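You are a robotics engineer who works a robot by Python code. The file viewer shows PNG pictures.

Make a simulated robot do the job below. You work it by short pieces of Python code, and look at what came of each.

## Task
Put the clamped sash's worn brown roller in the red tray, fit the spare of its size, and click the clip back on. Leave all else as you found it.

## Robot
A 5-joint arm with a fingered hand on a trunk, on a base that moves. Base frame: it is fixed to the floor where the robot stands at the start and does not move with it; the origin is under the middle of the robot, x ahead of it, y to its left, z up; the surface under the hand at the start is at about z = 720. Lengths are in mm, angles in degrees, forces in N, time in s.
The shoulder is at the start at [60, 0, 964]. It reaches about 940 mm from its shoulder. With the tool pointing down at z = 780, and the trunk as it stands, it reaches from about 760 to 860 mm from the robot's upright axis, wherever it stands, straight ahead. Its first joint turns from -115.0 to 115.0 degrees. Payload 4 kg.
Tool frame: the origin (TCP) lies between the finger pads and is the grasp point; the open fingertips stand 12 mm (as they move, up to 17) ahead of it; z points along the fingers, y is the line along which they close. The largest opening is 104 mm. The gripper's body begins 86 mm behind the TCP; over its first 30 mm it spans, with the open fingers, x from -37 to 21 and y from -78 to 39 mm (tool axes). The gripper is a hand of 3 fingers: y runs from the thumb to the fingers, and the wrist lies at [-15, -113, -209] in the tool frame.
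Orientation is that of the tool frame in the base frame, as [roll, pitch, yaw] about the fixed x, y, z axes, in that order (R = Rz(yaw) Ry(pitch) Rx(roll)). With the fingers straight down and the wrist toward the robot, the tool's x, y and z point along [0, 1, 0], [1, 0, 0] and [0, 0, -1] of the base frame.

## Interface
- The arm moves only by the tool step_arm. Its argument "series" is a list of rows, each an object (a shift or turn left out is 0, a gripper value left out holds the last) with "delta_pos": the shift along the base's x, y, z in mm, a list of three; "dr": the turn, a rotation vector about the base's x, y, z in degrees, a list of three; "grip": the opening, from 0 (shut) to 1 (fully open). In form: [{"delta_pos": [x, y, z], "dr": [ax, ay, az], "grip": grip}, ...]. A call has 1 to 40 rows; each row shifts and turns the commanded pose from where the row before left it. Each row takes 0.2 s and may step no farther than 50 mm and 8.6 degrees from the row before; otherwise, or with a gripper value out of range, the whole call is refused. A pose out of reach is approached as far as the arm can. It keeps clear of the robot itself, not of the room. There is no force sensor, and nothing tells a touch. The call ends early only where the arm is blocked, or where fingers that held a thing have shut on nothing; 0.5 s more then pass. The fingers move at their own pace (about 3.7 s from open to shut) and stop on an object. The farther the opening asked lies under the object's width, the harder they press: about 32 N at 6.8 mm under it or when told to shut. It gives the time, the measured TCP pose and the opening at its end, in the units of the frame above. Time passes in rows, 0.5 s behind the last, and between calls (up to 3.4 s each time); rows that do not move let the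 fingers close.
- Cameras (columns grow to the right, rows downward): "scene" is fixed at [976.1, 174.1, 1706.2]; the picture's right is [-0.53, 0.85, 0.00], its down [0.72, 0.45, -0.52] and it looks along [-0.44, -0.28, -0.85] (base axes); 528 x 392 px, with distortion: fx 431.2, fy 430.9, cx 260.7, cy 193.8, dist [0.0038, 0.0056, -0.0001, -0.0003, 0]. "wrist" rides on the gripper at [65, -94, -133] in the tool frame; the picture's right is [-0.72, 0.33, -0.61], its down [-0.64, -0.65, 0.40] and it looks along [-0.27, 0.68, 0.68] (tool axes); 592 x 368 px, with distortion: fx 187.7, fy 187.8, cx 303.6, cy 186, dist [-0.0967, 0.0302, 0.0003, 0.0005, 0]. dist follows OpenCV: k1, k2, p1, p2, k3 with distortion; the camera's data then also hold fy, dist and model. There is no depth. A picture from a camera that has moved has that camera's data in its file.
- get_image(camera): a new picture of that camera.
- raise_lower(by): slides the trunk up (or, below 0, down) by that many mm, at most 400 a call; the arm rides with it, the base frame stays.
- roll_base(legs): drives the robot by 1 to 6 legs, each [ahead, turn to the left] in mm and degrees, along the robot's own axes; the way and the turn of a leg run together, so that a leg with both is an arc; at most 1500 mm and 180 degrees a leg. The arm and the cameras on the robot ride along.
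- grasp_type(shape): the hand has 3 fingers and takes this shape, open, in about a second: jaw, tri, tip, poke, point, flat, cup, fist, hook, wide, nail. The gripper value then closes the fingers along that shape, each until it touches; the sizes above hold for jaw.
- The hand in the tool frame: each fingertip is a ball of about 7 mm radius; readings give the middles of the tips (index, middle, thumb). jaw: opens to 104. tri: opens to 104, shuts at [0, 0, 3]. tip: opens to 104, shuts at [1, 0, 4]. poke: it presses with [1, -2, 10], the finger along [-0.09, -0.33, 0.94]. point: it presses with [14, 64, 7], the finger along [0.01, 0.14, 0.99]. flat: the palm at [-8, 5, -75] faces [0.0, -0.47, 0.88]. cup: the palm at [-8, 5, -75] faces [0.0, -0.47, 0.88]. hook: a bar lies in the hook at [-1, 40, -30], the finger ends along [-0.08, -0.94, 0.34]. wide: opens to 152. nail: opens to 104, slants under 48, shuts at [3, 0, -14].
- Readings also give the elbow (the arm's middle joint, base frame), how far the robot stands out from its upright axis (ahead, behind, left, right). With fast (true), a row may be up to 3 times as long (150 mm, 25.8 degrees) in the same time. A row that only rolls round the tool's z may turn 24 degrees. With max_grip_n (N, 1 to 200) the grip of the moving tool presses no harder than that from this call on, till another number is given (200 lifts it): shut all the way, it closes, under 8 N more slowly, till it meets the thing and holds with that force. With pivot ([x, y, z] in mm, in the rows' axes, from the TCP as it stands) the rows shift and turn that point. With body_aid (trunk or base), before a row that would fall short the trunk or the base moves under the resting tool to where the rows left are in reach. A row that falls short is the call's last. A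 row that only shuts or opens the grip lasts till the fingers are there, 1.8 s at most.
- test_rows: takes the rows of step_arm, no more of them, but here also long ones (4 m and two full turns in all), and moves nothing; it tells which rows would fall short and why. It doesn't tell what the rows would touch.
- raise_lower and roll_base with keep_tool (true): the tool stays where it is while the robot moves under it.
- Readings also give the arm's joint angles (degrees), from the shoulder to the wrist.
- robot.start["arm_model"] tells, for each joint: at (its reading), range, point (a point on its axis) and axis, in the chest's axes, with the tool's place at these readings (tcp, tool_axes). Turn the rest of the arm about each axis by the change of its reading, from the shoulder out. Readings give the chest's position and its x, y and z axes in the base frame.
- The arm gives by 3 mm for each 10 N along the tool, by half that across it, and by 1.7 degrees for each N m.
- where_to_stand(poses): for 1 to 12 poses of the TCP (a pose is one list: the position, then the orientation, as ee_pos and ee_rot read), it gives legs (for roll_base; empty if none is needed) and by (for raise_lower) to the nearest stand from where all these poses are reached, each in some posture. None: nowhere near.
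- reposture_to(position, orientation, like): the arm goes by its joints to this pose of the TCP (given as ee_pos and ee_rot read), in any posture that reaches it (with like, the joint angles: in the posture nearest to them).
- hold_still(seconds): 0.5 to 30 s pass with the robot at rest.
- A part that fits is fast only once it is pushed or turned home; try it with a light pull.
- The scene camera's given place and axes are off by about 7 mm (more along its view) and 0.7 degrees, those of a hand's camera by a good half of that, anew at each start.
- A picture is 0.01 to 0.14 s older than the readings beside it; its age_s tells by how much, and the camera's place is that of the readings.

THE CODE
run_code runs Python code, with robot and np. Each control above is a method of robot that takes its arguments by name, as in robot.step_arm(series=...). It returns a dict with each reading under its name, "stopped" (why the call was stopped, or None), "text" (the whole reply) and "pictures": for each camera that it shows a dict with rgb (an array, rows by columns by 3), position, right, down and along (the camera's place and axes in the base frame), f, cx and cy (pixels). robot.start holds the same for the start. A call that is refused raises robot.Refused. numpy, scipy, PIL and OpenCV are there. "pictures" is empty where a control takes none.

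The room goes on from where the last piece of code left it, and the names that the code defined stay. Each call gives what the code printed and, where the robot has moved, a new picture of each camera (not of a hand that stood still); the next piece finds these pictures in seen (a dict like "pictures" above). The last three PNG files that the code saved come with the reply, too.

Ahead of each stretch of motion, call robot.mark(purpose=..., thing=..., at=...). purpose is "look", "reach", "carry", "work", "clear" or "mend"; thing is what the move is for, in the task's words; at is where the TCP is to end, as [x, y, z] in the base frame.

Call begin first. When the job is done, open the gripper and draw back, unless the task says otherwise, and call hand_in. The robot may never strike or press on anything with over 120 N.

Request:
begin()

```text
The code runs in /workdir/runs/start0.
time: 0.0
ee_pos: [581.5, -342.3, 1203.2]
ee_rot: [-180.0, 0.0, 55.6]
gripper_width: 103.5
shape: jaw
fingertips: [[5.5, 57.7, 2.6], [-11.2, 58.4, 4.3], [-0.2, -58.7, 2.1]]
joint angles: [34.6, 28.7, 0.0, 39.1, 0.0, 75.2, -0.1]
elbow: [220.2, -110.3, 1241.5]
trunk travel left (down, up): [-477.0, 513.0]
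robot x, y, heading: [-3.1, 1.5, -0.1]
stands out: [645.0, 286.0, 326.0, 401.0]
chest position: [0.9, -0.4, 964.2]
chest axes: [[1.0, 0.0, 0.0], [0.0, 1.0, 0.0], [0.0, 0.0, 1.0]]
at 0 s; pictures: scene, wrist
```

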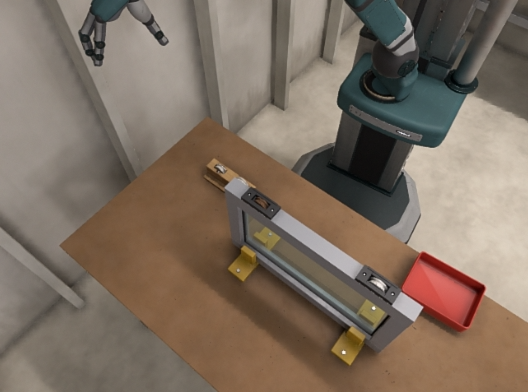

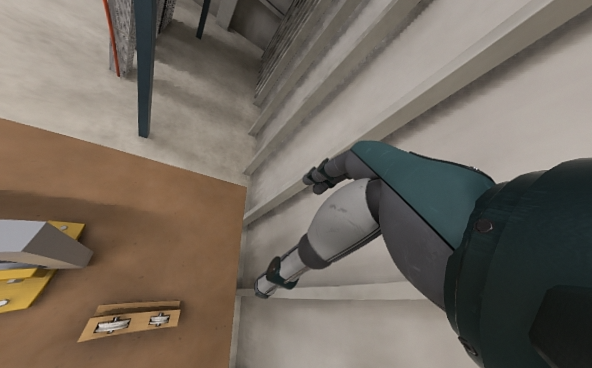

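```python
import json
from PIL import Image
s=robot.start
for k,v in s.items():
    if k!='pictures': print(k, v)
for c,p in s['pictures'].items():
    print(c,{k:v for k,v in p.items() if k!='rgb'})
def crop(p,box,sc,name):
    im=Image.fromarray(p['rgb'] if isinstance(p,dict) else p).crop(box)
    im=im.resize((im.width*sc,im.height*sc),Image.BICUBIC); im.save(name)
crop(s['pictures']['scene'],(190,140,310,240),8,'a.png')
crop(s['pictures']['scene'],(330,240,450,340),8,'b.png')
crop(s['pictures']['wrist'],(60,280,200,360),7,'c.png')
```

```text
stopped None
text time: 0.0
ee_pos: [581.5, -342.3, 1203.2]
ee_rot: [-180.0, 0.0, 55.6]
gripper_width: 103.5
shape: jaw
fingertips: [[5.5, 57.7, 2.6], [-11.2, 58.4, 4.3], [-0.2, -58.7, 2.1]]
joint angles: [34.6, 28.7, 0.0, 39.1, 0.0, 75.2, -0.1]
elbow: [220.2, -110.3, 1241.5]
trunk travel left (down, up): [-477.0, 513.0]
robot x, y, heading: [-3.1, 1.5, -0.1]
stands out: [645.0, 286.0, 326.0, 401.0]
chest position: [0.9, -0.4, 964.2]
chest axes: [[1.0, 0.0, 0.0], [0.0, 1.0, 0.0], [0.0, 0.0, 1.0]]
time 0.0
ee_pos [581.5, -342.3, 1203.2]
ee_rot [-180.0, 0.0, 55.6]
gripper_width 103.5
shape jaw
fingertips [[5.5, 57.7, 2.6], [-11.2, 58.4, 4.3], [-0.2, -58.7, 2.1]]
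joint angles [34.6, 28.7, 0.0, 39.1, 0.0, 75.2, -0.1]
elbow [220.2, -110.3, 1241.5]
trunk travel left (down, up) [-477.0, 513.0]
robot x, y, heading [-3.1, 1.5, -0.1]
stands out [645.0, 286.0, 326.0, 401.0]
chest position [0.9, -0.4, 964.2]
chest axes [[1.0, 0.0, 0.0], [0.0, 1.0, 0.0], [0.0, 0.0, 1.0]]
arm_model {'at': [34.56, 28.68, 0.0, 39.11, 0.0, 75.21, -0.15], 'range': [[-112.0, 112.0], [-18.0, 155.0], [0.0, 0.0], [2.0, 147.0], [0.0, 0.0], [-115.0, 115.0], [-172.0, 172.0]], 'point': [[60.0, 0.0, -99.9], [60.0, 0.0, 0.1], [100.2, -27.7, 89.4], [221.1, -111.0, 279.9], [296.0, -162.6, 357.4], [479.8, -289.2, 448.5], [514.5, -313.1, 392.6]], 'axis': [[0.0, 0.0, -1.0], [0.5673, 0.8235, 0.0], [0.0, 0.0, 0.0], [0.5673, 0.8235, 0.0], [0.0, 0.0, 0.0], [0.5673, 0.8235, 0.0], [0.4956, -0.3414, -0.7986]], 'slides': [False, False, False, False, False, False, False], 'tcp': [581.8, -341.2, 239.3], 'tool_axes': [[0.5656, 0.8247, -0.0016], [0.8247, -0.5656, 0.0], [-0.0008, -0.0013, -1.0]]}
scene {'position': array([ 976.1,  174.1, 1706.2]), 'right': array([-0.5284,  0.849 ,  0.    ]), 'down': array([ 0.7234,  0.4503, -0.5233]), 'along': array([-0.4443, -0.2765, -0.8521]), 'f': 431.2, 'cx': 260.7, 'cy': 193.8, 'fy': 430.9, 'dist': array([ 0.0038,  0.0056, -0.0001, -0.0003,  0.    ]), 'model': 'radial', 'age_s': 0.049}
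wrist {'position': array([ 541.2, -234.4, 1337.2]), 'right': array([-0.1373, -0.7761,  0.6154]), 'down': array([-0.9012, -0.16  , -0.4029]), 'along': array([ 0.4112, -0.6099, -0.6775]), 'f': 187.7, 'cx': 303.6, 'cy': 186.0, 'fy': 187.8, 'dist': array([-0.0967,  0.0302,  0.0003,  0.0005,  0.    ]), 'model': 'radial', 'age_s': 0.034}
at 0 s; pictures: a.png, b.png, c.png
```

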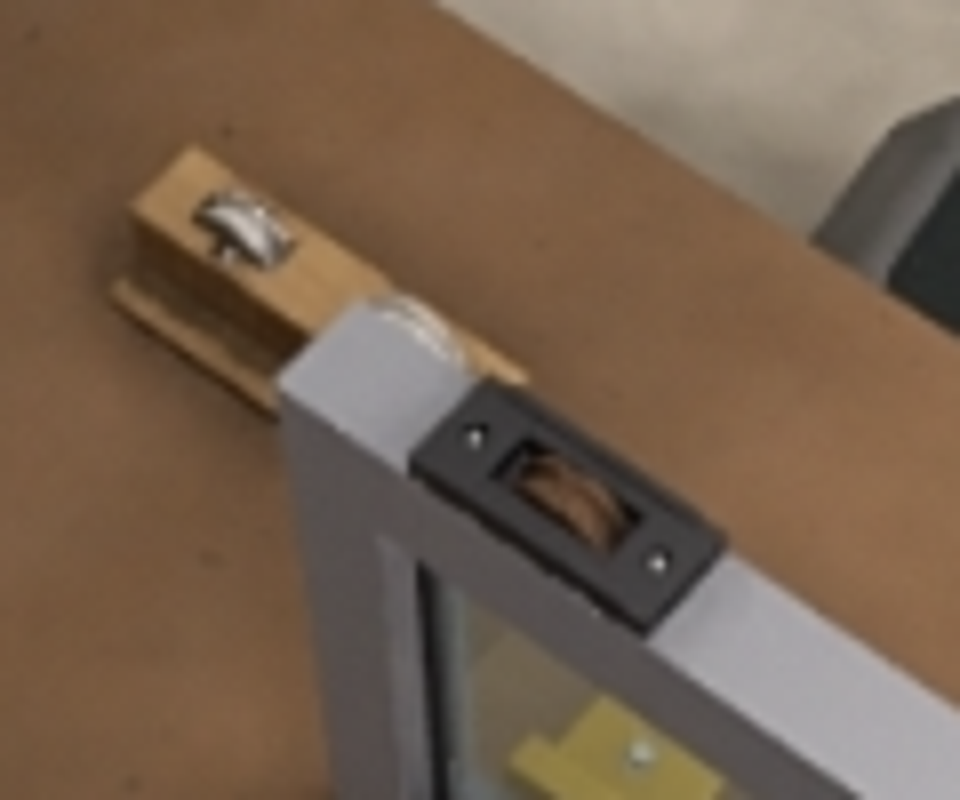

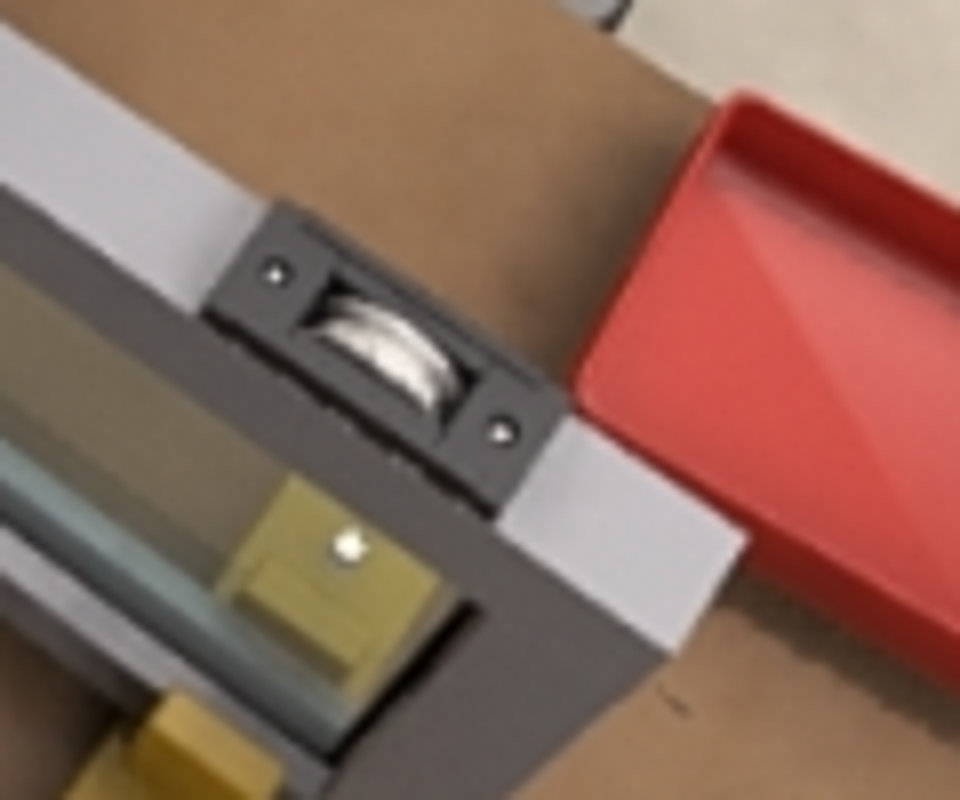

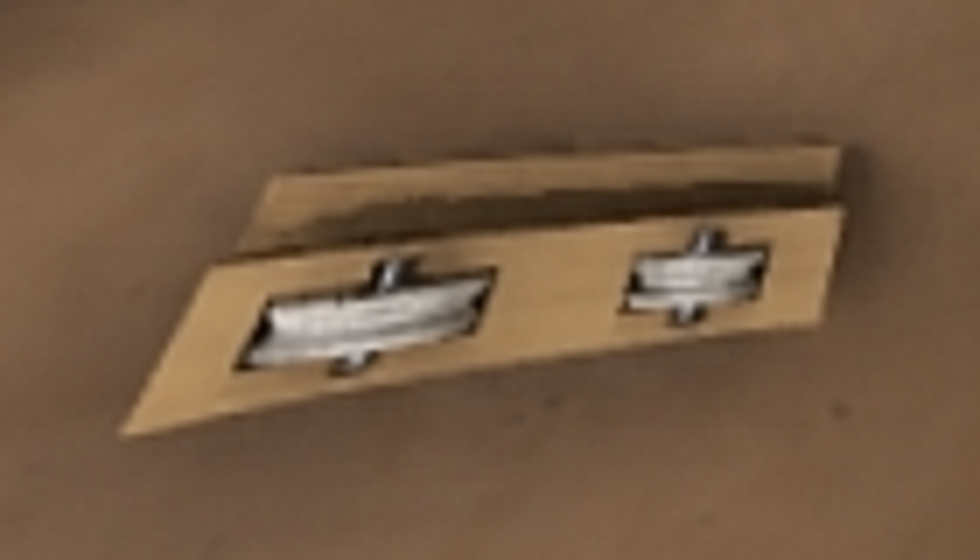

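```python
import cv2
from scipy.spatial.transform import Rotation as Rot
def camR(p):
    M=np.array([p['right'],p['down'],p['along']],float).T
    u,_,vt=np.linalg.svd(M); return u@vt
def Kof(p): return np.array([[p['f'],0,p['cx']],[0,p['fy'],p['cy']],[0,0,1.]])
def ray(p,uv):
    n=cv2.undistortPointsIter(np.array([[uv]],float),Kof(p),np.array(p['dist'],float),None,None,(3,100,1e-9))[0,0]
    d=camR(p)@np.array([n[0],n[1],1]); return np.array(p['position'],float),d/np.linalg.norm(d)
def onz(p,uv,z):
    o,d=ray(p,uv); return o+d*(z-o[2])/d[2]
def proj(p,X):
    X=np.atleast_2d(np.array(X,float)); Xc=(X-p['position'])@camR(p)
    return cv2.projectPoints(Xc,np.zeros(3),np.zeros(3),Kof(p),np.array(p['dist'],float))[0][:,0]
def tri(obs):
    A=np.zeros((3,3));b=np.zeros(3)
    for p,uv in obs:
        o,d=ray(p,uv);M=np.eye(3)-np.outer(d,d);A+=M;b+=M@o
    X=np.linalg.solve(A,b)
    return X,[np.round(proj(p,X)[0]-uv,1) for p,uv in obs]
np.set_printoptions(precision=1,suppress=True)
S0=s['pictures']['scene'];W0=s['pictures']['wrist']
def c2(box,sc,x,y): return (box[0]+(x+.5)/sc-.5,box[1]+(y+.5)/sc-.5)
A=lambda x,y:c2((190,140),8,x,y);B=lambda x,y:c2((330,240),8,x,y);C=lambda x,y:c2((60,280),7,x,y)
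print('rack corner',tri([(S0,A(130,208)),(W0,C(843,208))]))
print('rack corner',tri([(S0,A(195,145)),(W0,C(822,322))]))
print('small',tri([(S0,A(245,222)),(W0,C(695,285))]))
print('table corner',tri([(S0,(61,245)),(W0,(247,187))]))
for uv in [(61,245),(209,118),(527,318),(210,391)]: print(onz(S0,uv,720))
for uv in [(421,253),(486,287),(465,331),(402,289)]: print('tray',onz(S0,uv,745))
crop(W0,(0,200,120,330),7,'a.png')
crop(S0,(190,140,450,380),4,'b.png')
```

```text
rack corner (array([ 488.3, -304.6,  763.8]), [array([-0.8,  0.1]), array([-0.8,  0.8])])
rack corner (array([ 456.2, -301.2,  764.4]), [array([-0.9,  0.2]), array([-1. ,  1.1])])
small (array([ 475.6, -265.7,  769.4]), [array([-0.6,  0.1]), array([-0.8,  0.8])])
table corner (array([ 854.9, -493.5,  724.3]), [array([-2.3, -0.8]), array([-1.4,  0.5])])
[ 853. -490.  720.]
[ 316.7 -419.4  720. ]
[423.4 544.  720. ]
[929.5  20.2 720. ]
tray [413. 279. 745.]
tray [414.6 436.8 745. ]
tray [537.9 427.4 745. ]
tray [521.5 274.5 745. ]
at 0 s; pictures: a.png, b.png
```

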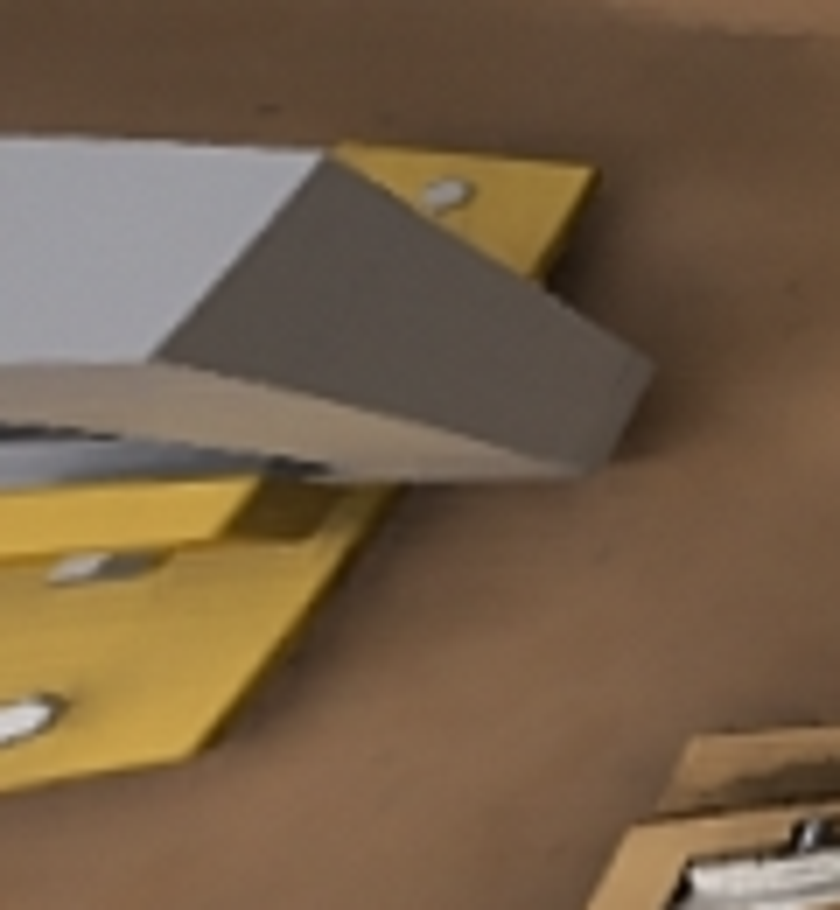

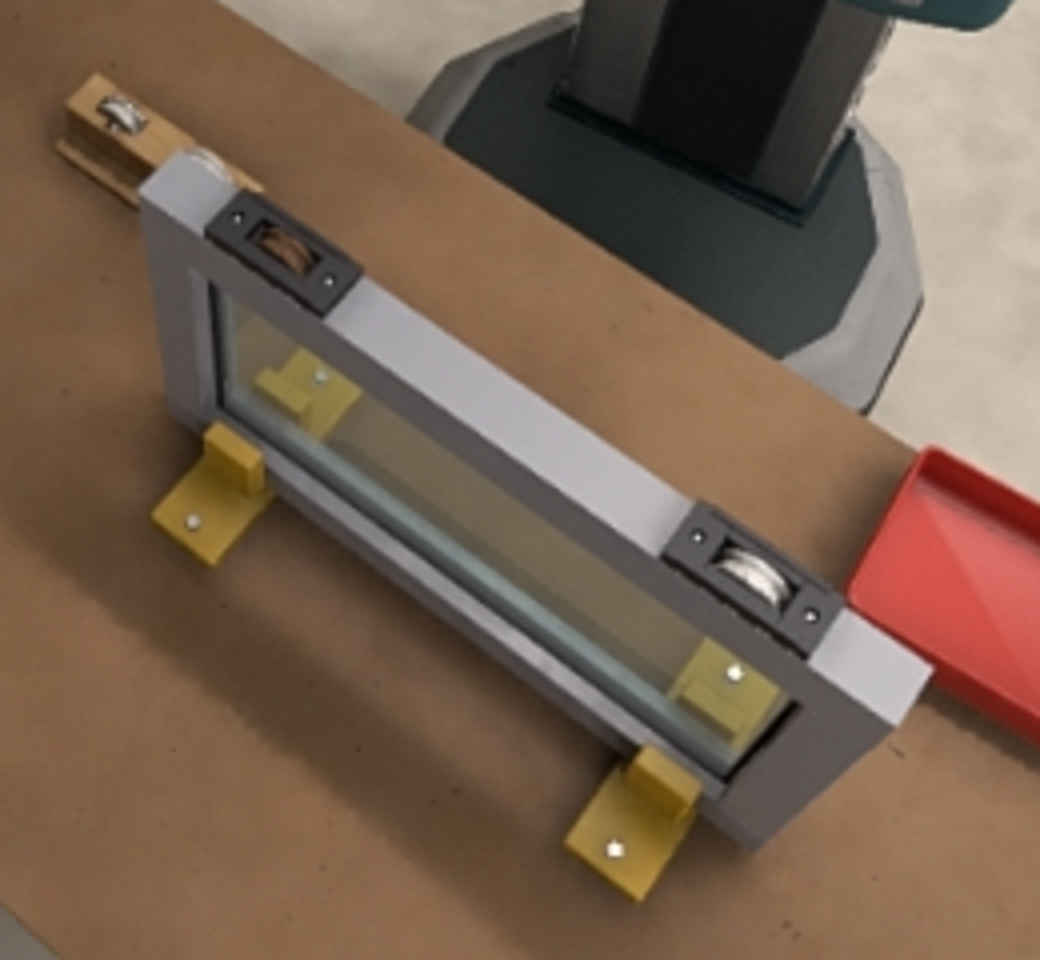

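```python
D=lambda x,y:c2((0,200),7,x,y);E=lambda x,y:c2((190,140),4,x,y)
print('sash far top',tri([(S0,A(277,380)),(W0,D(328,149))]))
print('sash near top',tri([(S0,A(358,300)),(W0,D(152,358))]))
print('foot',tri([(S0,E(151,516)),(W0,D(598,167))]))
print('sash far bottom',tri([(S0,E(168,412)),(W0,D(657,365))]))
for z in (915,925):
  print(z)
  for n,uv in dict(a=A(277,380),b=A(358,300),c=B(748,540),d=B(670,654)).items(): print(n,onz(S0,uv,z))
  for n,uv in dict(c1=A(408,457),c2=A(488,375),c3=A(727,541),c4=A(648,620),p1=A(476,436),p2=A(658,563),w1=A(490,478),w2=A(528,437),w3=A(645,517),r1=A(525,470),r2=A(615,535)).items(): print(n,onz(S0,uv,z+6))
for n,uv in dict(a=C(120,436),b=C(215,265),c=C(843,208),d=C(822,322),big1=C(255,335),big2=C(487,303),s1=C(630,285),s2=C(763,272),ba1=C(398,260),ba2=C(345,375),sa1=C(712,230),sa2=C(682,325)).items(): print(n,onz(W0,uv,764))
```

```text
sash far top (array([ 629.9, -128.6,  991.5]), [array([-1.2,  0.2]), array([-3.8,  1.4])])
sash near top (array([ 598.5, -125. ,  989.9]), [array([-0.9,  0.2]), array([-3.8,  1.6])])
foot (array([ 691.7, -100.3,  734.1]), [array([-1.3,  0.2]), array([-2. ,  0.9])])
sash far bottom (array([ 629.8, -128.6,  735.6]), [array([-0.9,  0.2]), array([-1.4,  0.8])])
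915
a [ 590.9 -159.1  915. ]
b [ 557.5 -155.   915. ]
c [613.8 303.  915. ]
d [648.2 297.4 915. ]
c1 [ 595.5 -113.3  921. ]
c2 [ 562.4 -109.1  921. ]
c3 [572.8 -28.1 921. ]
c4 [603.9 -33.5 921. ]
p1 [ 580.4 -101.5  921. ]
p2 [588.  -40.1 921. ]
w1 [589.4 -91.2 921. ]
w2 [573.3 -89.5 921. ]
w3 [577.9 -50.2 921. ]
r1 [582.4 -84.7 921. ]
r2 [586.8 -54.  921. ]
925
a [ 595.8 -154.9  925. ]
b [ 562.8 -150.8  925. ]
c [618.4 301.4 925. ]
d [652.3 295.9 925. ]
c1 [ 600.3 -109.6  931. ]
c2 [ 567.7 -105.5  931. ]
c3 [577.9 -25.6 931. ]
c4 [608.6 -30.9 931. ]
p1 [585.4 -97.9 931. ]
p2 [593.  -37.3 931. ]
w1 [594.3 -87.9 931. ]
w2 [578.4 -86.1 931. ]
w3 [583.  -47.3 931. ]
r1 [587.4 -81.4 931. ]
r2 [591.7 -51.1 931. ]
a [ 476.6 -157.   764. ]
b [ 508.4 -161.5  764. ]
c [ 489.7 -306.1  764. ]
d [ 457.9 -303.   764. ]
big1 [ 490.  -173.2  764. ]
big2 [ 483.8 -217.8  764. ]
s1 [ 480.  -250.6  764. ]
s2 [ 475.7 -285.   764. ]
ba1 [ 499.6 -196.4  764. ]
ba2 [ 475.2 -192.4  764. ]
sa1 [ 490.5 -269.7  764. ]
sa2 [ 466.2 -265.3  764. ]
at 0 s; pictures: none, as the robot has not moved
```

```python
for z in (988,):
  print(z)
  for n,uv in dict(a=A(277,380),b=A(358,300),c=B(748,540),d=B(670,654)).items(): print(n,onz(S0,uv,z))
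  for n,uv in dict(c1=A(408,457),c2=A(488,375),c3=A(727,541),c4=A(648,620),p1=A(476,436),p2=A(658,563),w1=A(490,478),w2=A(528,437),w3=A(645,517),r1=A(525,470),r2=A(615,535)).items(): print(n,onz(S0,uv,z+5))
  for n,uv in dict(c1=B(203,303),c2=B(279,197),c3=B(571,400),c4=B(495,505),p1=B(275,274),p2=B(502,432),w1=B(296,330),w2=B(333,274),w3=B(480,374),w4=B(442,432),r1=B(325,315),r2=B(450,398)).items(): print(n,onz(S0,uv,z+5))
am=s['arm_model']
def fk(q):
    # chest frame
    T=np.eye(4)
    for i in range(7):
        ax=np.array(am['axis'][i]); 
        if np.linalg.norm(ax)<.5: continue
        R=Rot.from_rotvec(ax/np.linalg.norm(ax)*np.radians(q[i]-am['at'][i])).as_matrix()
        P=np.array(am['point'][i]);M=np.eye(4);M[:3,:3]=R;M[:3,3]=P-R@P;T=T@M
    return T[:3,:3]@np.array(am['tcp'])+T[:3,3],T[:3,:3]@np.array(am['tool_axes']).T
Rt=np.array(am['tool_axes']).T
for i in (5,6): print(Rt.T@(np.array(am['point'][i])-am['tcp']),np.round(Rt.T@np.array(am['axis'][i]),3).tolist())
pts=np.array(am['point']);print(np.linalg.norm(pts[3]-pts[1]),np.linalg.norm(pts[5]-pts[3]))
for pose in ([622,-45,995,180,0,85.4],[622,-45,995,180,0,83],[487,-195,775,180,0,83],[487,-195,775,180,0,65.5],[470,350,760,180,0,130.5]):
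    print(pose,robot.where_to_stand(poses=[pose]))
print(robot.where_to_stand(poses=[[622,-45,995,180,0,83],[487,-195,775,180,0,83]]))
```

```text
988
a [ 626.4 -128.4  988. ]
b [ 596.1 -124.6  988. ]
c [647.2 291.1 988. ]
d [678.5 286.  988. ]
c1 [630.4 -86.9 993. ]
c2 [600.3 -83.2 993. ]
c3 [609.8  -9.6 993. ]
c4 [638.  -14.5 993. ]
p1 [616.7 -76.2 993. ]
p2 [623.6 -20.4 993. ]
w1 [624.9 -66.9 993. ]
w2 [610.2 -65.3 993. ]
w3 [614.5 -29.6 993. ]
r1 [618.5 -61.  993. ]
r2 [622.5 -33.1 993. ]
c1 [662.5 171.4 993. ]
c2 [631.3 175.1 993. ]
c3 [640.7 247.4 993. ]
c4 [670.5 242.6 993. ]
p1 [648.2 181.9 993. ]
p2 [655.  237.7 993. ]
w1 [657.4 191.1 993. ]
w2 [641.5 192.6 993. ]
w3 [645.6 228.7 993. ]
w4 [661.8 226.9 993. ]
r1 [651. 195. 993.]
r2 [653.9 225.3 993. ]
[ -15.1 -113.5 -209.2] [1.0, 0.002, -0.002]
[ -15.1  -71.4 -153.3] [0.0, 0.602, 0.799]
341.41214096748223 356.5205323680531
[622, -45, 995, 180, 0, 85.4] {'stopped': None, 'text': 'legs: [[0.0, -15.0]]\nby: 0.0', 'legs': [[0.0, -15.0]], 'by': 0.0, 'pictures': {}}
[622, -45, 995, 180, 0, 83] {'stopped': None, 'text': 'legs: []\nby: 0.0', 'legs': [], 'by': 0.0, 'pictures': {}}
[487, -195, 775, 180, 0, 83] {'stopped': None, 'text': 'legs: [[0.0, -90.0], [150.0, 0.0], [0.0, 90.0]]\nby: 0.0', 'legs': [[0.0, -90.0], [150.0, 0.0], [0.0, 90.0]], 'by': 0.0, 'pictures': {}}
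[487, -195, 775, 180, 0, 65.5] {'stopped': None, 'text': 'legs: [[0.0, -15.0]]\nby: 0.0', 'legs': [[0.0, -15.0]], 'by': 0.0, 'pictures': {}}
[470, 350, 760, 180, 0, 130.5] {'stopped': None, 'text': 'legs: [[0.0, -15.0]]\nby: 0.0', 'legs': [[0.0, -15.0]], 'by': 0.0, 'pictures': {}}
{'stopped': None, 'text': 'legs: None\nby: None', 'legs': None, 'by': None, 'pictures': {}}
at 0 s; pictures: scene, wrist
```

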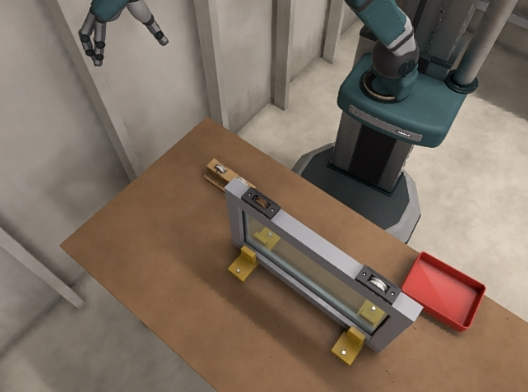

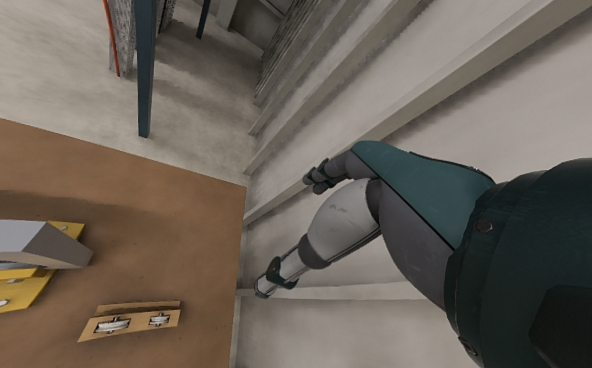

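```python
from scipy.optimize import brentq, least_squares
from scipy.interpolate import CubicSpline, PchipInterpolator
SH=np.array([60.,0.])
WP=np.array([-15.1,-113.5,-209.2]);AX=np.array([0,.602,.799])
def Rof(yaw,th=0,ph=0):
    return (Rot.from_euler('xyz',[180,0,yaw],degrees=True)*Rot.from_euler('x',ph,degrees=True)*Rot.from_euler('y',th,degrees=True)).as_matrix()
def resid(P,R):
    w=np.array(P)+R@WP;a=R@AX;d=w[:2]-SH
    return (d[0]*a[1]-d[1]*a[0])/np.linalg.norm(d)
def yaw_for(P,th=0,ph=0):
    az=np.degrees(np.arctan2(P[1]-SH[1],P[0]-SH[0]))+90
    return brentq(lambda y:resid(P,Rof(y,th,ph)),az-55,az+55)
def th_for(P,yaw,ph=0): return brentq(lambda t:resid(P,Rof(yaw,t,ph)),-45,45)
def Rfeas(P,th=0,ph=0): return Rof(yaw_for(P,th,ph),th,ph)
def Rread(r): return Rot.from_euler('xyz',r['ee_rot'],degrees=True).as_matrix()
cmd=dict(P=np.array(s['ee_pos'],float),R=Rread(s),th=0.,ph=0.)
LOG=[];PICS={'w0':(W0,s),'s0':(S0,s)}
def show(r):
    print({k:r.get(k) for k in ('stopped','time','ee_pos','ee_rot','gripper_width','fingertips','joint angles','chest position')})
def plan(wps,vmax=40.,grip=None,ease=True,nmin=1):
    # wps: list of (x,y,z,th,ph); smooth path on the arm's 5-joint manifold
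    Q=np.array([list(cmd['P'])+[cmd['th'],cmd['ph']]]+[list(w)+[0]*(5-len(w)) for w in wps],float)
    seg=np.sqrt((np.diff(Q[:,:3],axis=0)**2).sum(1)+(np.diff(Q[:,3:],axis=0)**2).sum(1)*25)+1e-6
    u=np.r_[0,np.cumsum(seg)]
    f=PchipInterpolator(u,Q)
    L=u[-1];n=max(nmin,int(np.ceil(L/vmax)))
    if ease and n>=3:
        n+=2; w=np.ones(n); w[0]=w[-1]=.3; w[1]=w[-2]=.7
    else: w=np.ones(n)
    t=np.cumsum(w)/w.sum()*L
    rows=[];P=cmd['P'].copy();R=cmd['R'].copy()
    for i,tt in enumerate(t):
        q=f(min(tt,L));Rn=Rfeas(q[:3],q[3],q[4])
        row=dict(delta_pos=(q[:3]-P).tolist(),dr=Rot.from_matrix(Rn@R.T).as_rotvec(degrees=True).tolist())
        if grip is not None: row['grip']=float(grip)
        rows.append(row);P=q[:3].copy();R=Rn
    return rows,dict(P=P,R=R,th=q[3],ph=q[4])
def go(wps,vmax=40.,grip=None,extra=(),nmin=1,ease=True,**kw):
    global last
    rows,end=plan(wps,vmax,grip,ease,nmin)
    r=robot.step_arm(series=rows+list(extra),**kw)
    cmd.update(end);last=r;LOG.append((dict(cmd),r));show(r)
    print('cmd',cmd['P'],Rot.from_matrix(cmd['R']).as_euler('xyz',degrees=True),'rows',len(rows))
    if r['stopped']: print(r['text'])
    return r
def snap(name):
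    for c in ('wrist','scene'):
        r=robot.get_image(camera=c);PICS[c[0]+name]=(r['pictures'][c],r if 'ee_pos' in r else last)
print(yaw_for(s['ee_pos']),yaw_for([620,-48,995]))
rows,_=plan([(610,-150,1110)]);print(robot.test_rows(series=rows)['text'])
robot.mark(purpose='reach',thing='clip over the worn roller',at=[620,-48,1000])
r=go([(610,-150,1110)]);snap('1');print(list(r['pictures']))
```

```text
55.333017333813416 83.5614267546809
every row is in reach
fingertips at the last pose, as now bent (base frame): [[668.0, -160.0, 1107.0], [664.0, -177.0, 1106.0], [554.0, -132.0, 1108.0]]
{'stopped': None, 'time': 2.1, 'ee_pos': [611.7, -149.1, 1108.9], 'ee_rot': [-179.9, -0.1, 73.3], 'gripper_width': 104.0, 'fingertips': [[5.5, 57.7, 2.6], [-11.2, 58.4, 4.3], [-0.2, -58.7, 2.1]], 'joint angles': [16.7, 11.1, 0.0, 80.2, 0.0, 51.9, 0.1], 'chest position': [0.9, -0.4, 964.3]}
cmd [ 610. -150. 1110.] [180.    0.   73.2] rows 8
[]
at 2 s; pictures: scene, wrist
```

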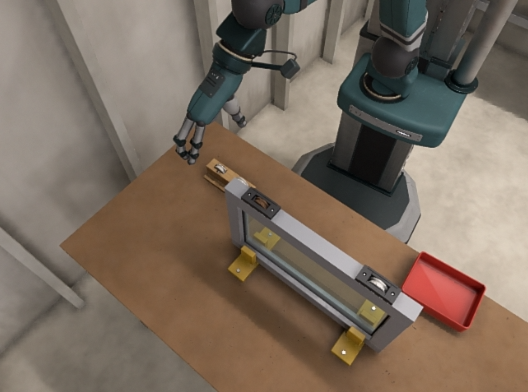

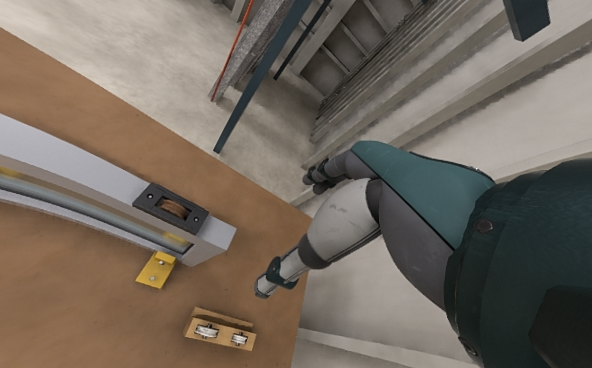

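```python
W1=PICS['w1'][0];S1=PICS['s1'][0]
print({k:v for k,v in W1.items() if k!='rgb'});print(PICS['w1'][1]['text'])
crop(W1,(125,172,245,272),8,'a.png');crop(W1,(175,298,265,358),10,'b.png');crop(S1,(160,90,260,190),8,'c.png')
```

```text
{'position': array([ 539.2,  -60.1, 1243.7]), 'right': array([ 0.1, -0.8,  0.6]), 'down': array([-0.8, -0.4, -0.4]), 'along': array([ 0.6, -0.5, -0.7]), 'f': 187.7, 'cx': 303.6, 'cy': 186.0, 'fy': 187.8, 'dist': array([-0.1,  0. ,  0. ,  0. ,  0. ]), 'model': 'radial', 'age_s': 0.026}
time: 2.1
ee_pos: [611.7, -149.1, 1108.9]
ee_rot: [-179.9, -0.1, 73.3]
gripper_width: 104.0
shape: jaw
fingertips: [[5.5, 57.7, 2.6], [-11.2, 58.4, 4.3], [-0.2, -58.7, 2.1]]
joint angles: [16.7, 11.1, 0.0, 80.2, 0.0, 51.9, 0.1]
elbow: [155.9, -28.7, 1288.7]
joints allow a turn about the tool's z of: [0.0, 0.0]
trunk travel left (down, up): [-477.0, 513.0]
robot x, y, heading: [-3.1, 1.5, -0.1]
stands out: [683.0, 286.0, 326.0, 326.0]
chest position: [0.9, -0.4, 964.3]
chest axes: [[1.0, 0.0, 0.0], [0.0, 1.0, -0.0001], [0.0, 0.0001, 1.0]]
at 2 s; pictures: a.png, b.png, c.png
```

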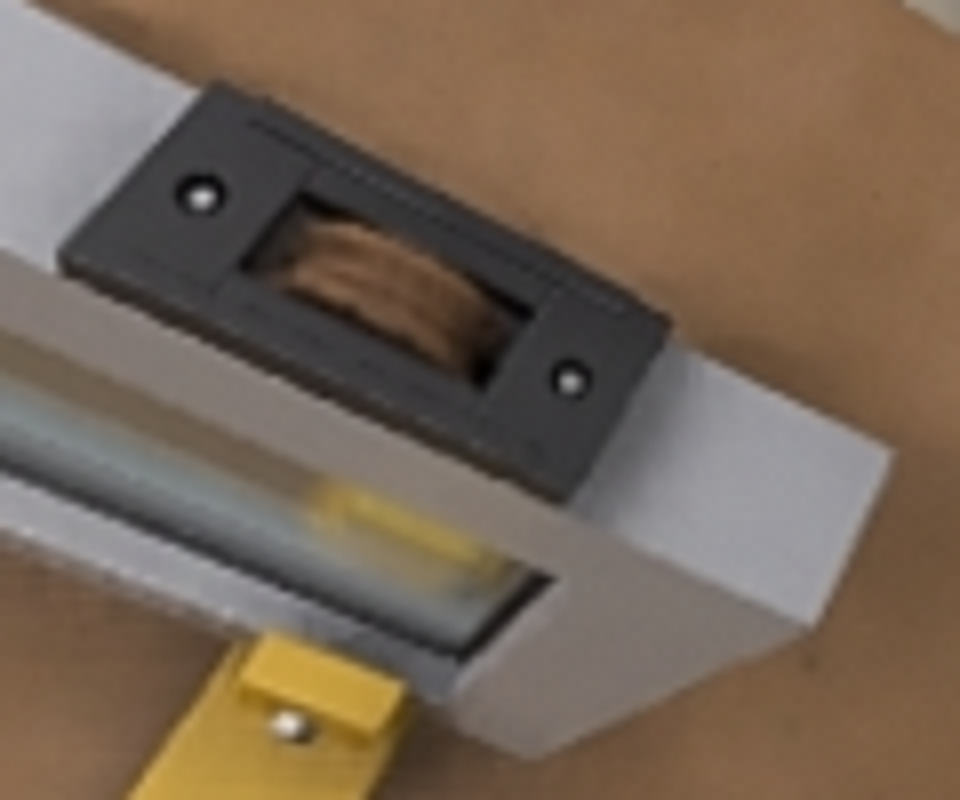

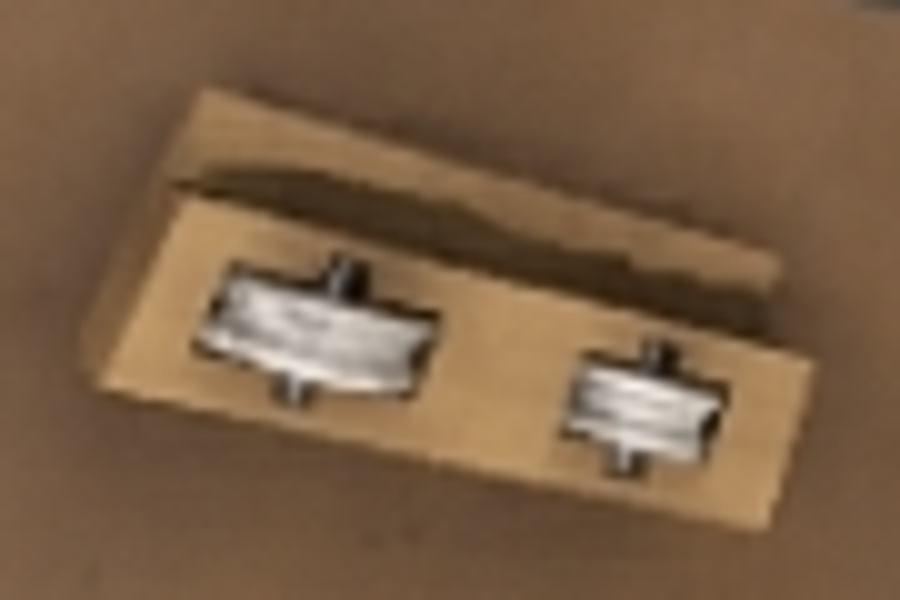

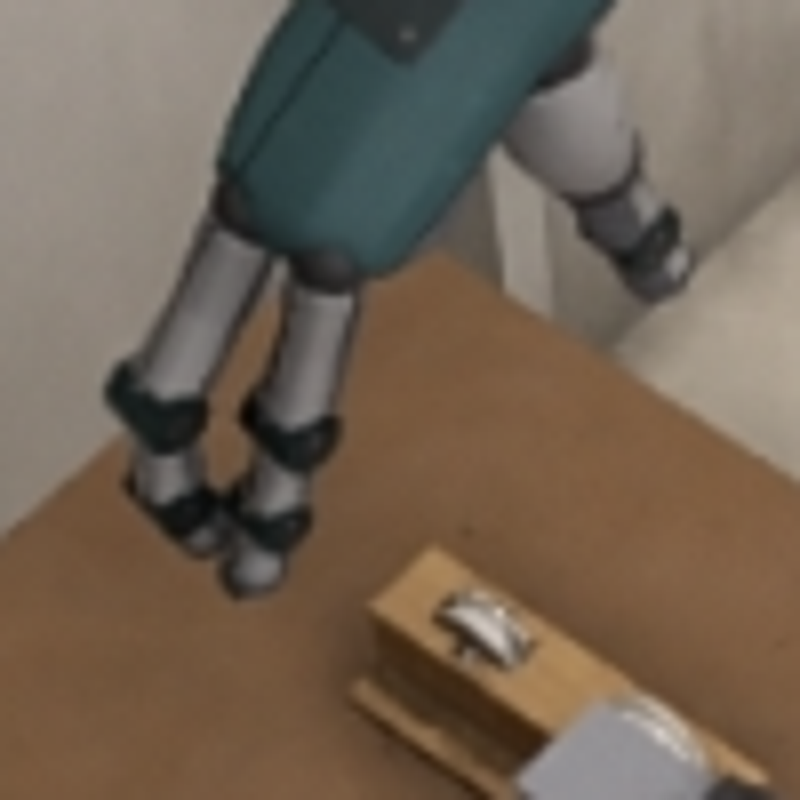

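```python
F=lambda x,y:c2((125,172),8,x,y);G=lambda x,y:c2((175,298),10,x,y)
print('p1',tri([(S0,A(476,436)),(W1,F(569,381))]))
print('p2',tri([(S0,A(658,563)),(W1,F(202,196))]))
print('far',tri([(W0,D(328,149)),(W1,F(894,452))]))
print('near',tri([(W0,D(152,358)),(W1,F(812,628))]))
r=go([(619,-49,1040)],vmax=30,grip=0.6);snap('2')
W2=PICS['w2'][0];S2=PICS['s2'][0]
crop(W2,(190,170,340,310),7,'a.png');crop(S2,(210,140,310,240),8,'c.png')
```

```text
p1 (array([619.4, -74.1, 998.5]), [array([0.1, 0. ]), array([ 0.2, -0. ])])
p2 (array([626.3, -19.1, 998.4]), [array([-0.1, -0. ]), array([-0.2,  0. ])])
far (array([ 632.4, -128.5,  984.1]), [array([-0.1,  0.9]), array([ 0.2, -0.7])])
near (array([ 599.9, -124.5,  983.3]), [array([-0.4,  1.1]), array([ 0.2, -0.8])])
{'stopped': None, 'time': 3.9, 'ee_pos': [618.7, -49.5, 1039.6], 'ee_rot': [-179.9, 0.3, 83.7], 'gripper_width': 62.0, 'fingertips': [[5.3, 38.8, 4.0], [-11.2, 38.0, 3.3], [-1.5, -39.5, 2.2]], 'joint angles': [6.6, 9.6, 0.0, 93.4, 0.0, 40.1, -0.2], 'chest position': [0.9, -0.3, 964.3]}
cmd [ 619.  -49. 1040.] [180.    0.   83.4] rows 7
at 4 s; pictures: scene, wrist, a.png, c.png
```

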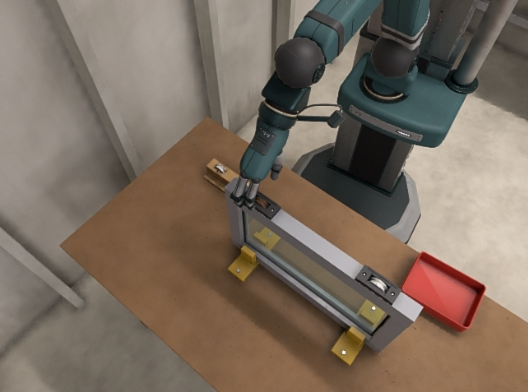

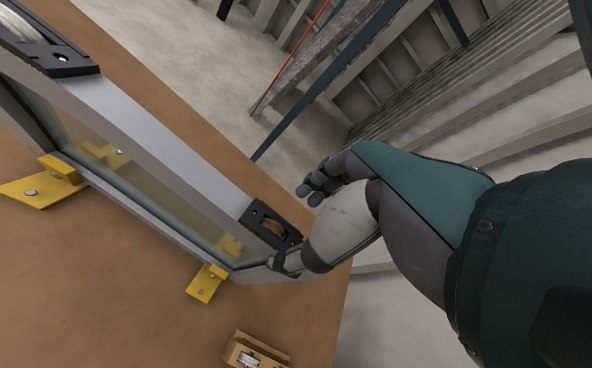

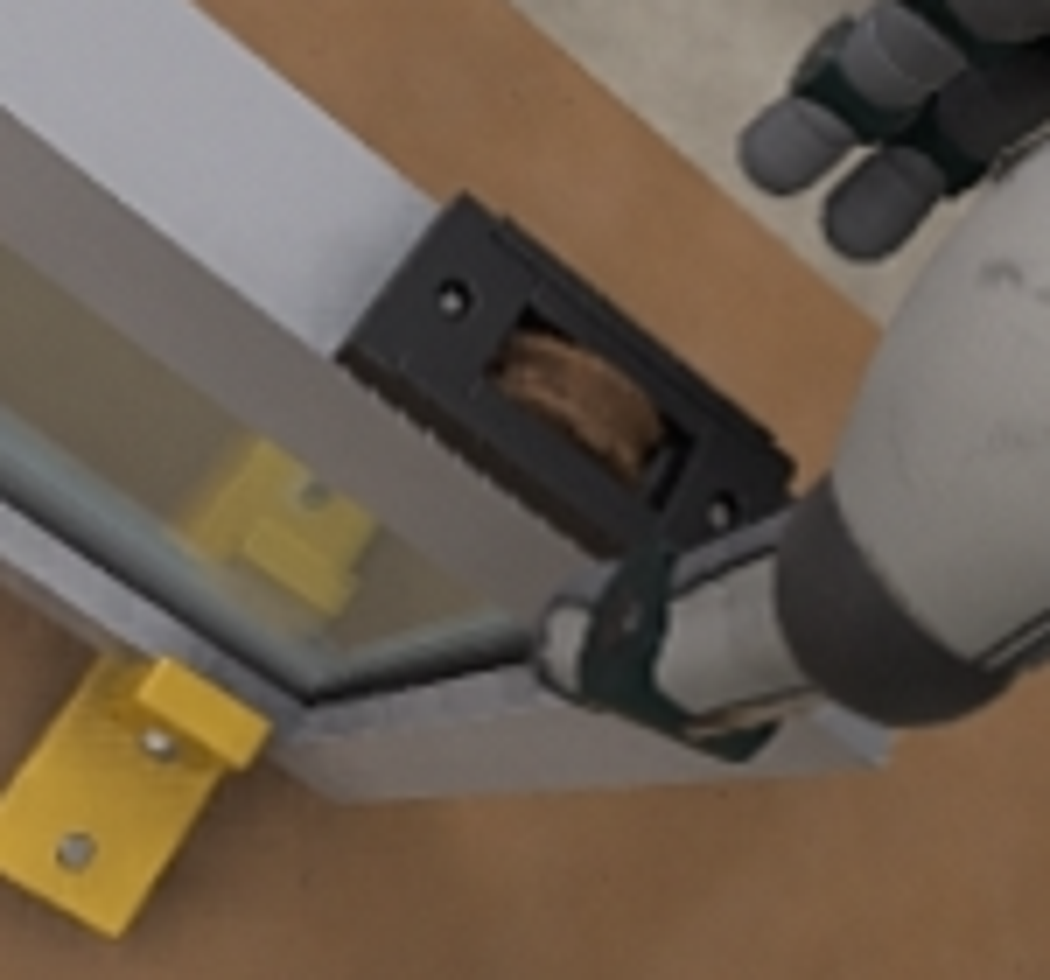

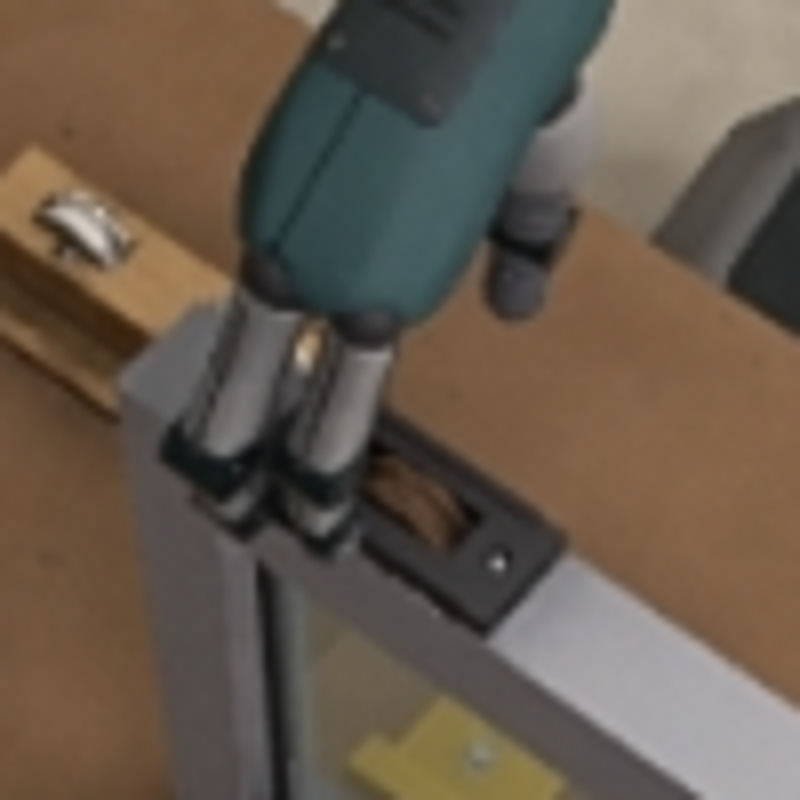

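```python
from PIL import ImageDraw
def avg(c,n=6):
    ps=[robot.get_image(camera=c) for _ in range(n)]
    p=dict(ps[-1]['pictures'][c]);p['f32']=np.mean([q['pictures'][c]['rgb'].astype(np.float32) for q in ps],0);p['rgb']=p['f32'].round().astype(np.uint8)
    return p,(ps[-1] if 'ee_pos' in ps[-1] else last)
def zoom(p,box,sc,name,gam=1.,gain=1.,pts=None,lines=None):
    a=p.get('f32',p['rgb']).astype(np.float32)[box[1]:box[3],box[0]:box[2]]
    a=cv2.resize(a,None,fx=sc,fy=sc,interpolation=cv2.INTER_CUBIC)
    a=(np.clip(a*gain/255,0,1)**gam*255).astype(np.uint8);im=Image.fromarray(a);d=ImageDraw.Draw(im)
    T=lambda u:((u[0]-box[0]+.5)*sc-.5,(u[1]-box[1]+.5)*sc-.5)
    for u in (pts if pts is not None else []):
        x,y=T(u);d.ellipse([x-2,y-2,x+2,y+2],fill=(255,0,0))
    for l in (lines or []): d.line([T(u) for u in l],fill=(0,255,0))
    im.save(name)
a1=robot.get_image(camera='wrist');a2=robot.get_image(camera='wrist')
print(a1.get('time'),a2.get('time'),np.abs(a1['pictures']['wrist']['rgb'].astype(int)-a2['pictures']['wrist']['rgb']).mean(),a1['pictures']['wrist']['position'],a2['pictures']['wrist']['position'],W2['position'])
PICS['w2']=avg('wrist');PICS['s2']=avg('scene');W2=PICS['w2'][0];S2=PICS['s2'][0]
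print(PICS['w2'][1]['time'])
zoom(W2,(230,175,330,265),10,'a.png',gam=.7,gain=2)
zoom(W2,(0,0,120,100),8,'b.png',gam=.7,gain=1.6)
zoom(S2,(350,258,410,308),16,'c.png',gam=.8,gain=1.5)
```

```text
None None 13.663409163239326 [ 531.9   26.5 1173.2] [ 531.9   26.5 1173.2] [ 531.9   26.5 1173.2]
3.9
at 4 s; pictures: a.png, b.png, c.png
```

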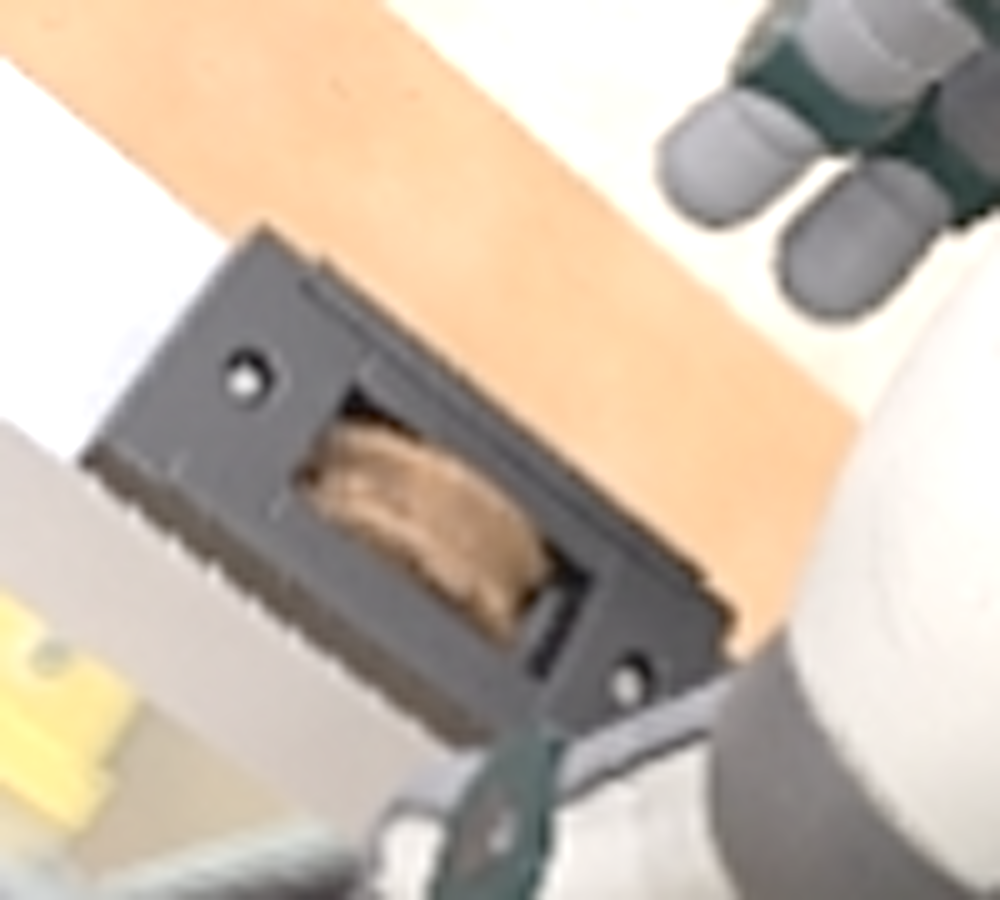

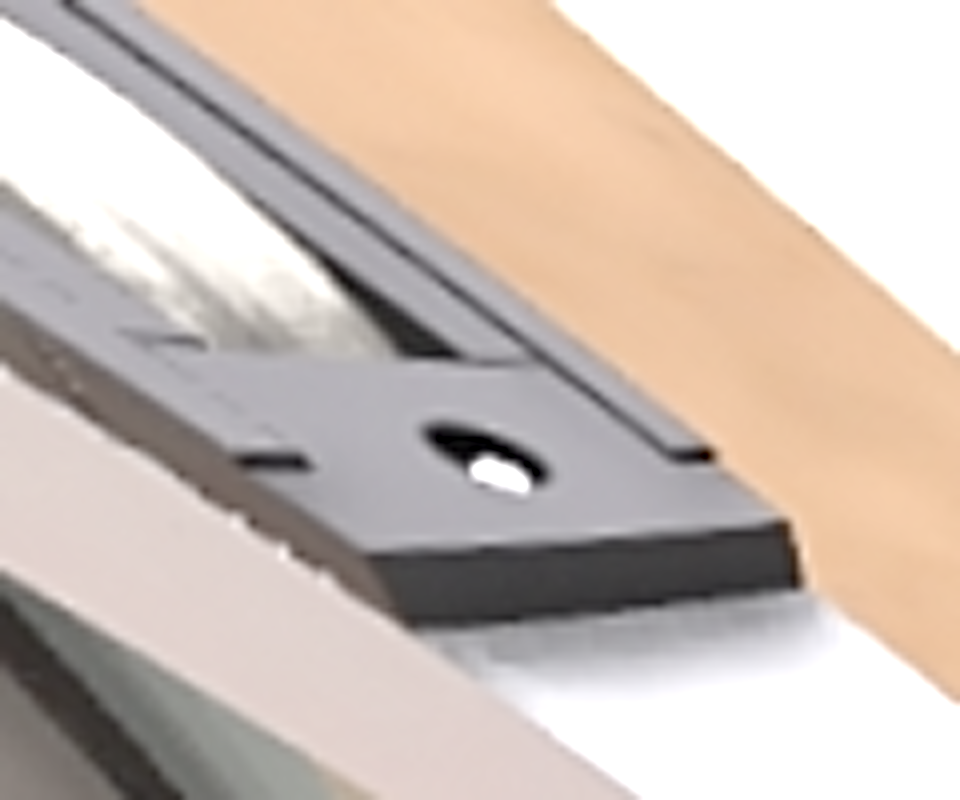

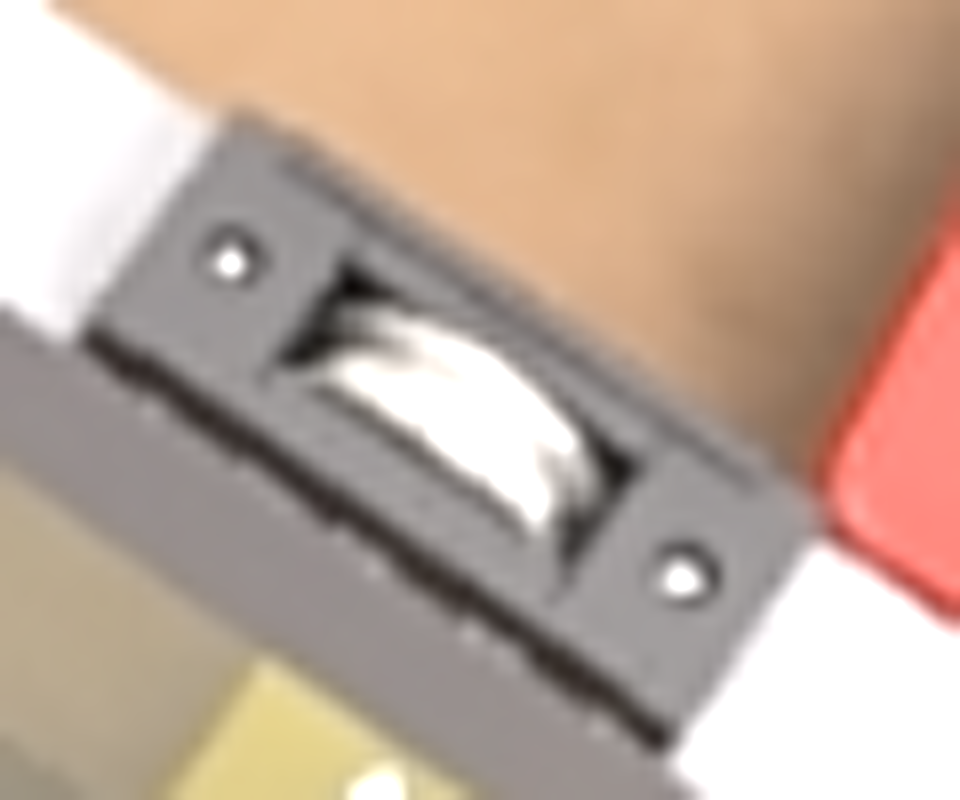

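```python
zoom(W2,(175,250,305,368),8,'a.png',gain=1.3)
zoom(W2,(0,135,130,220),8,'b.png',gain=1.3)
zoom(W1,(125,235,205,300),12,'c.png',gain=1.2)
```

```text
at 4 s; pictures: a.png, b.png, c.png
```

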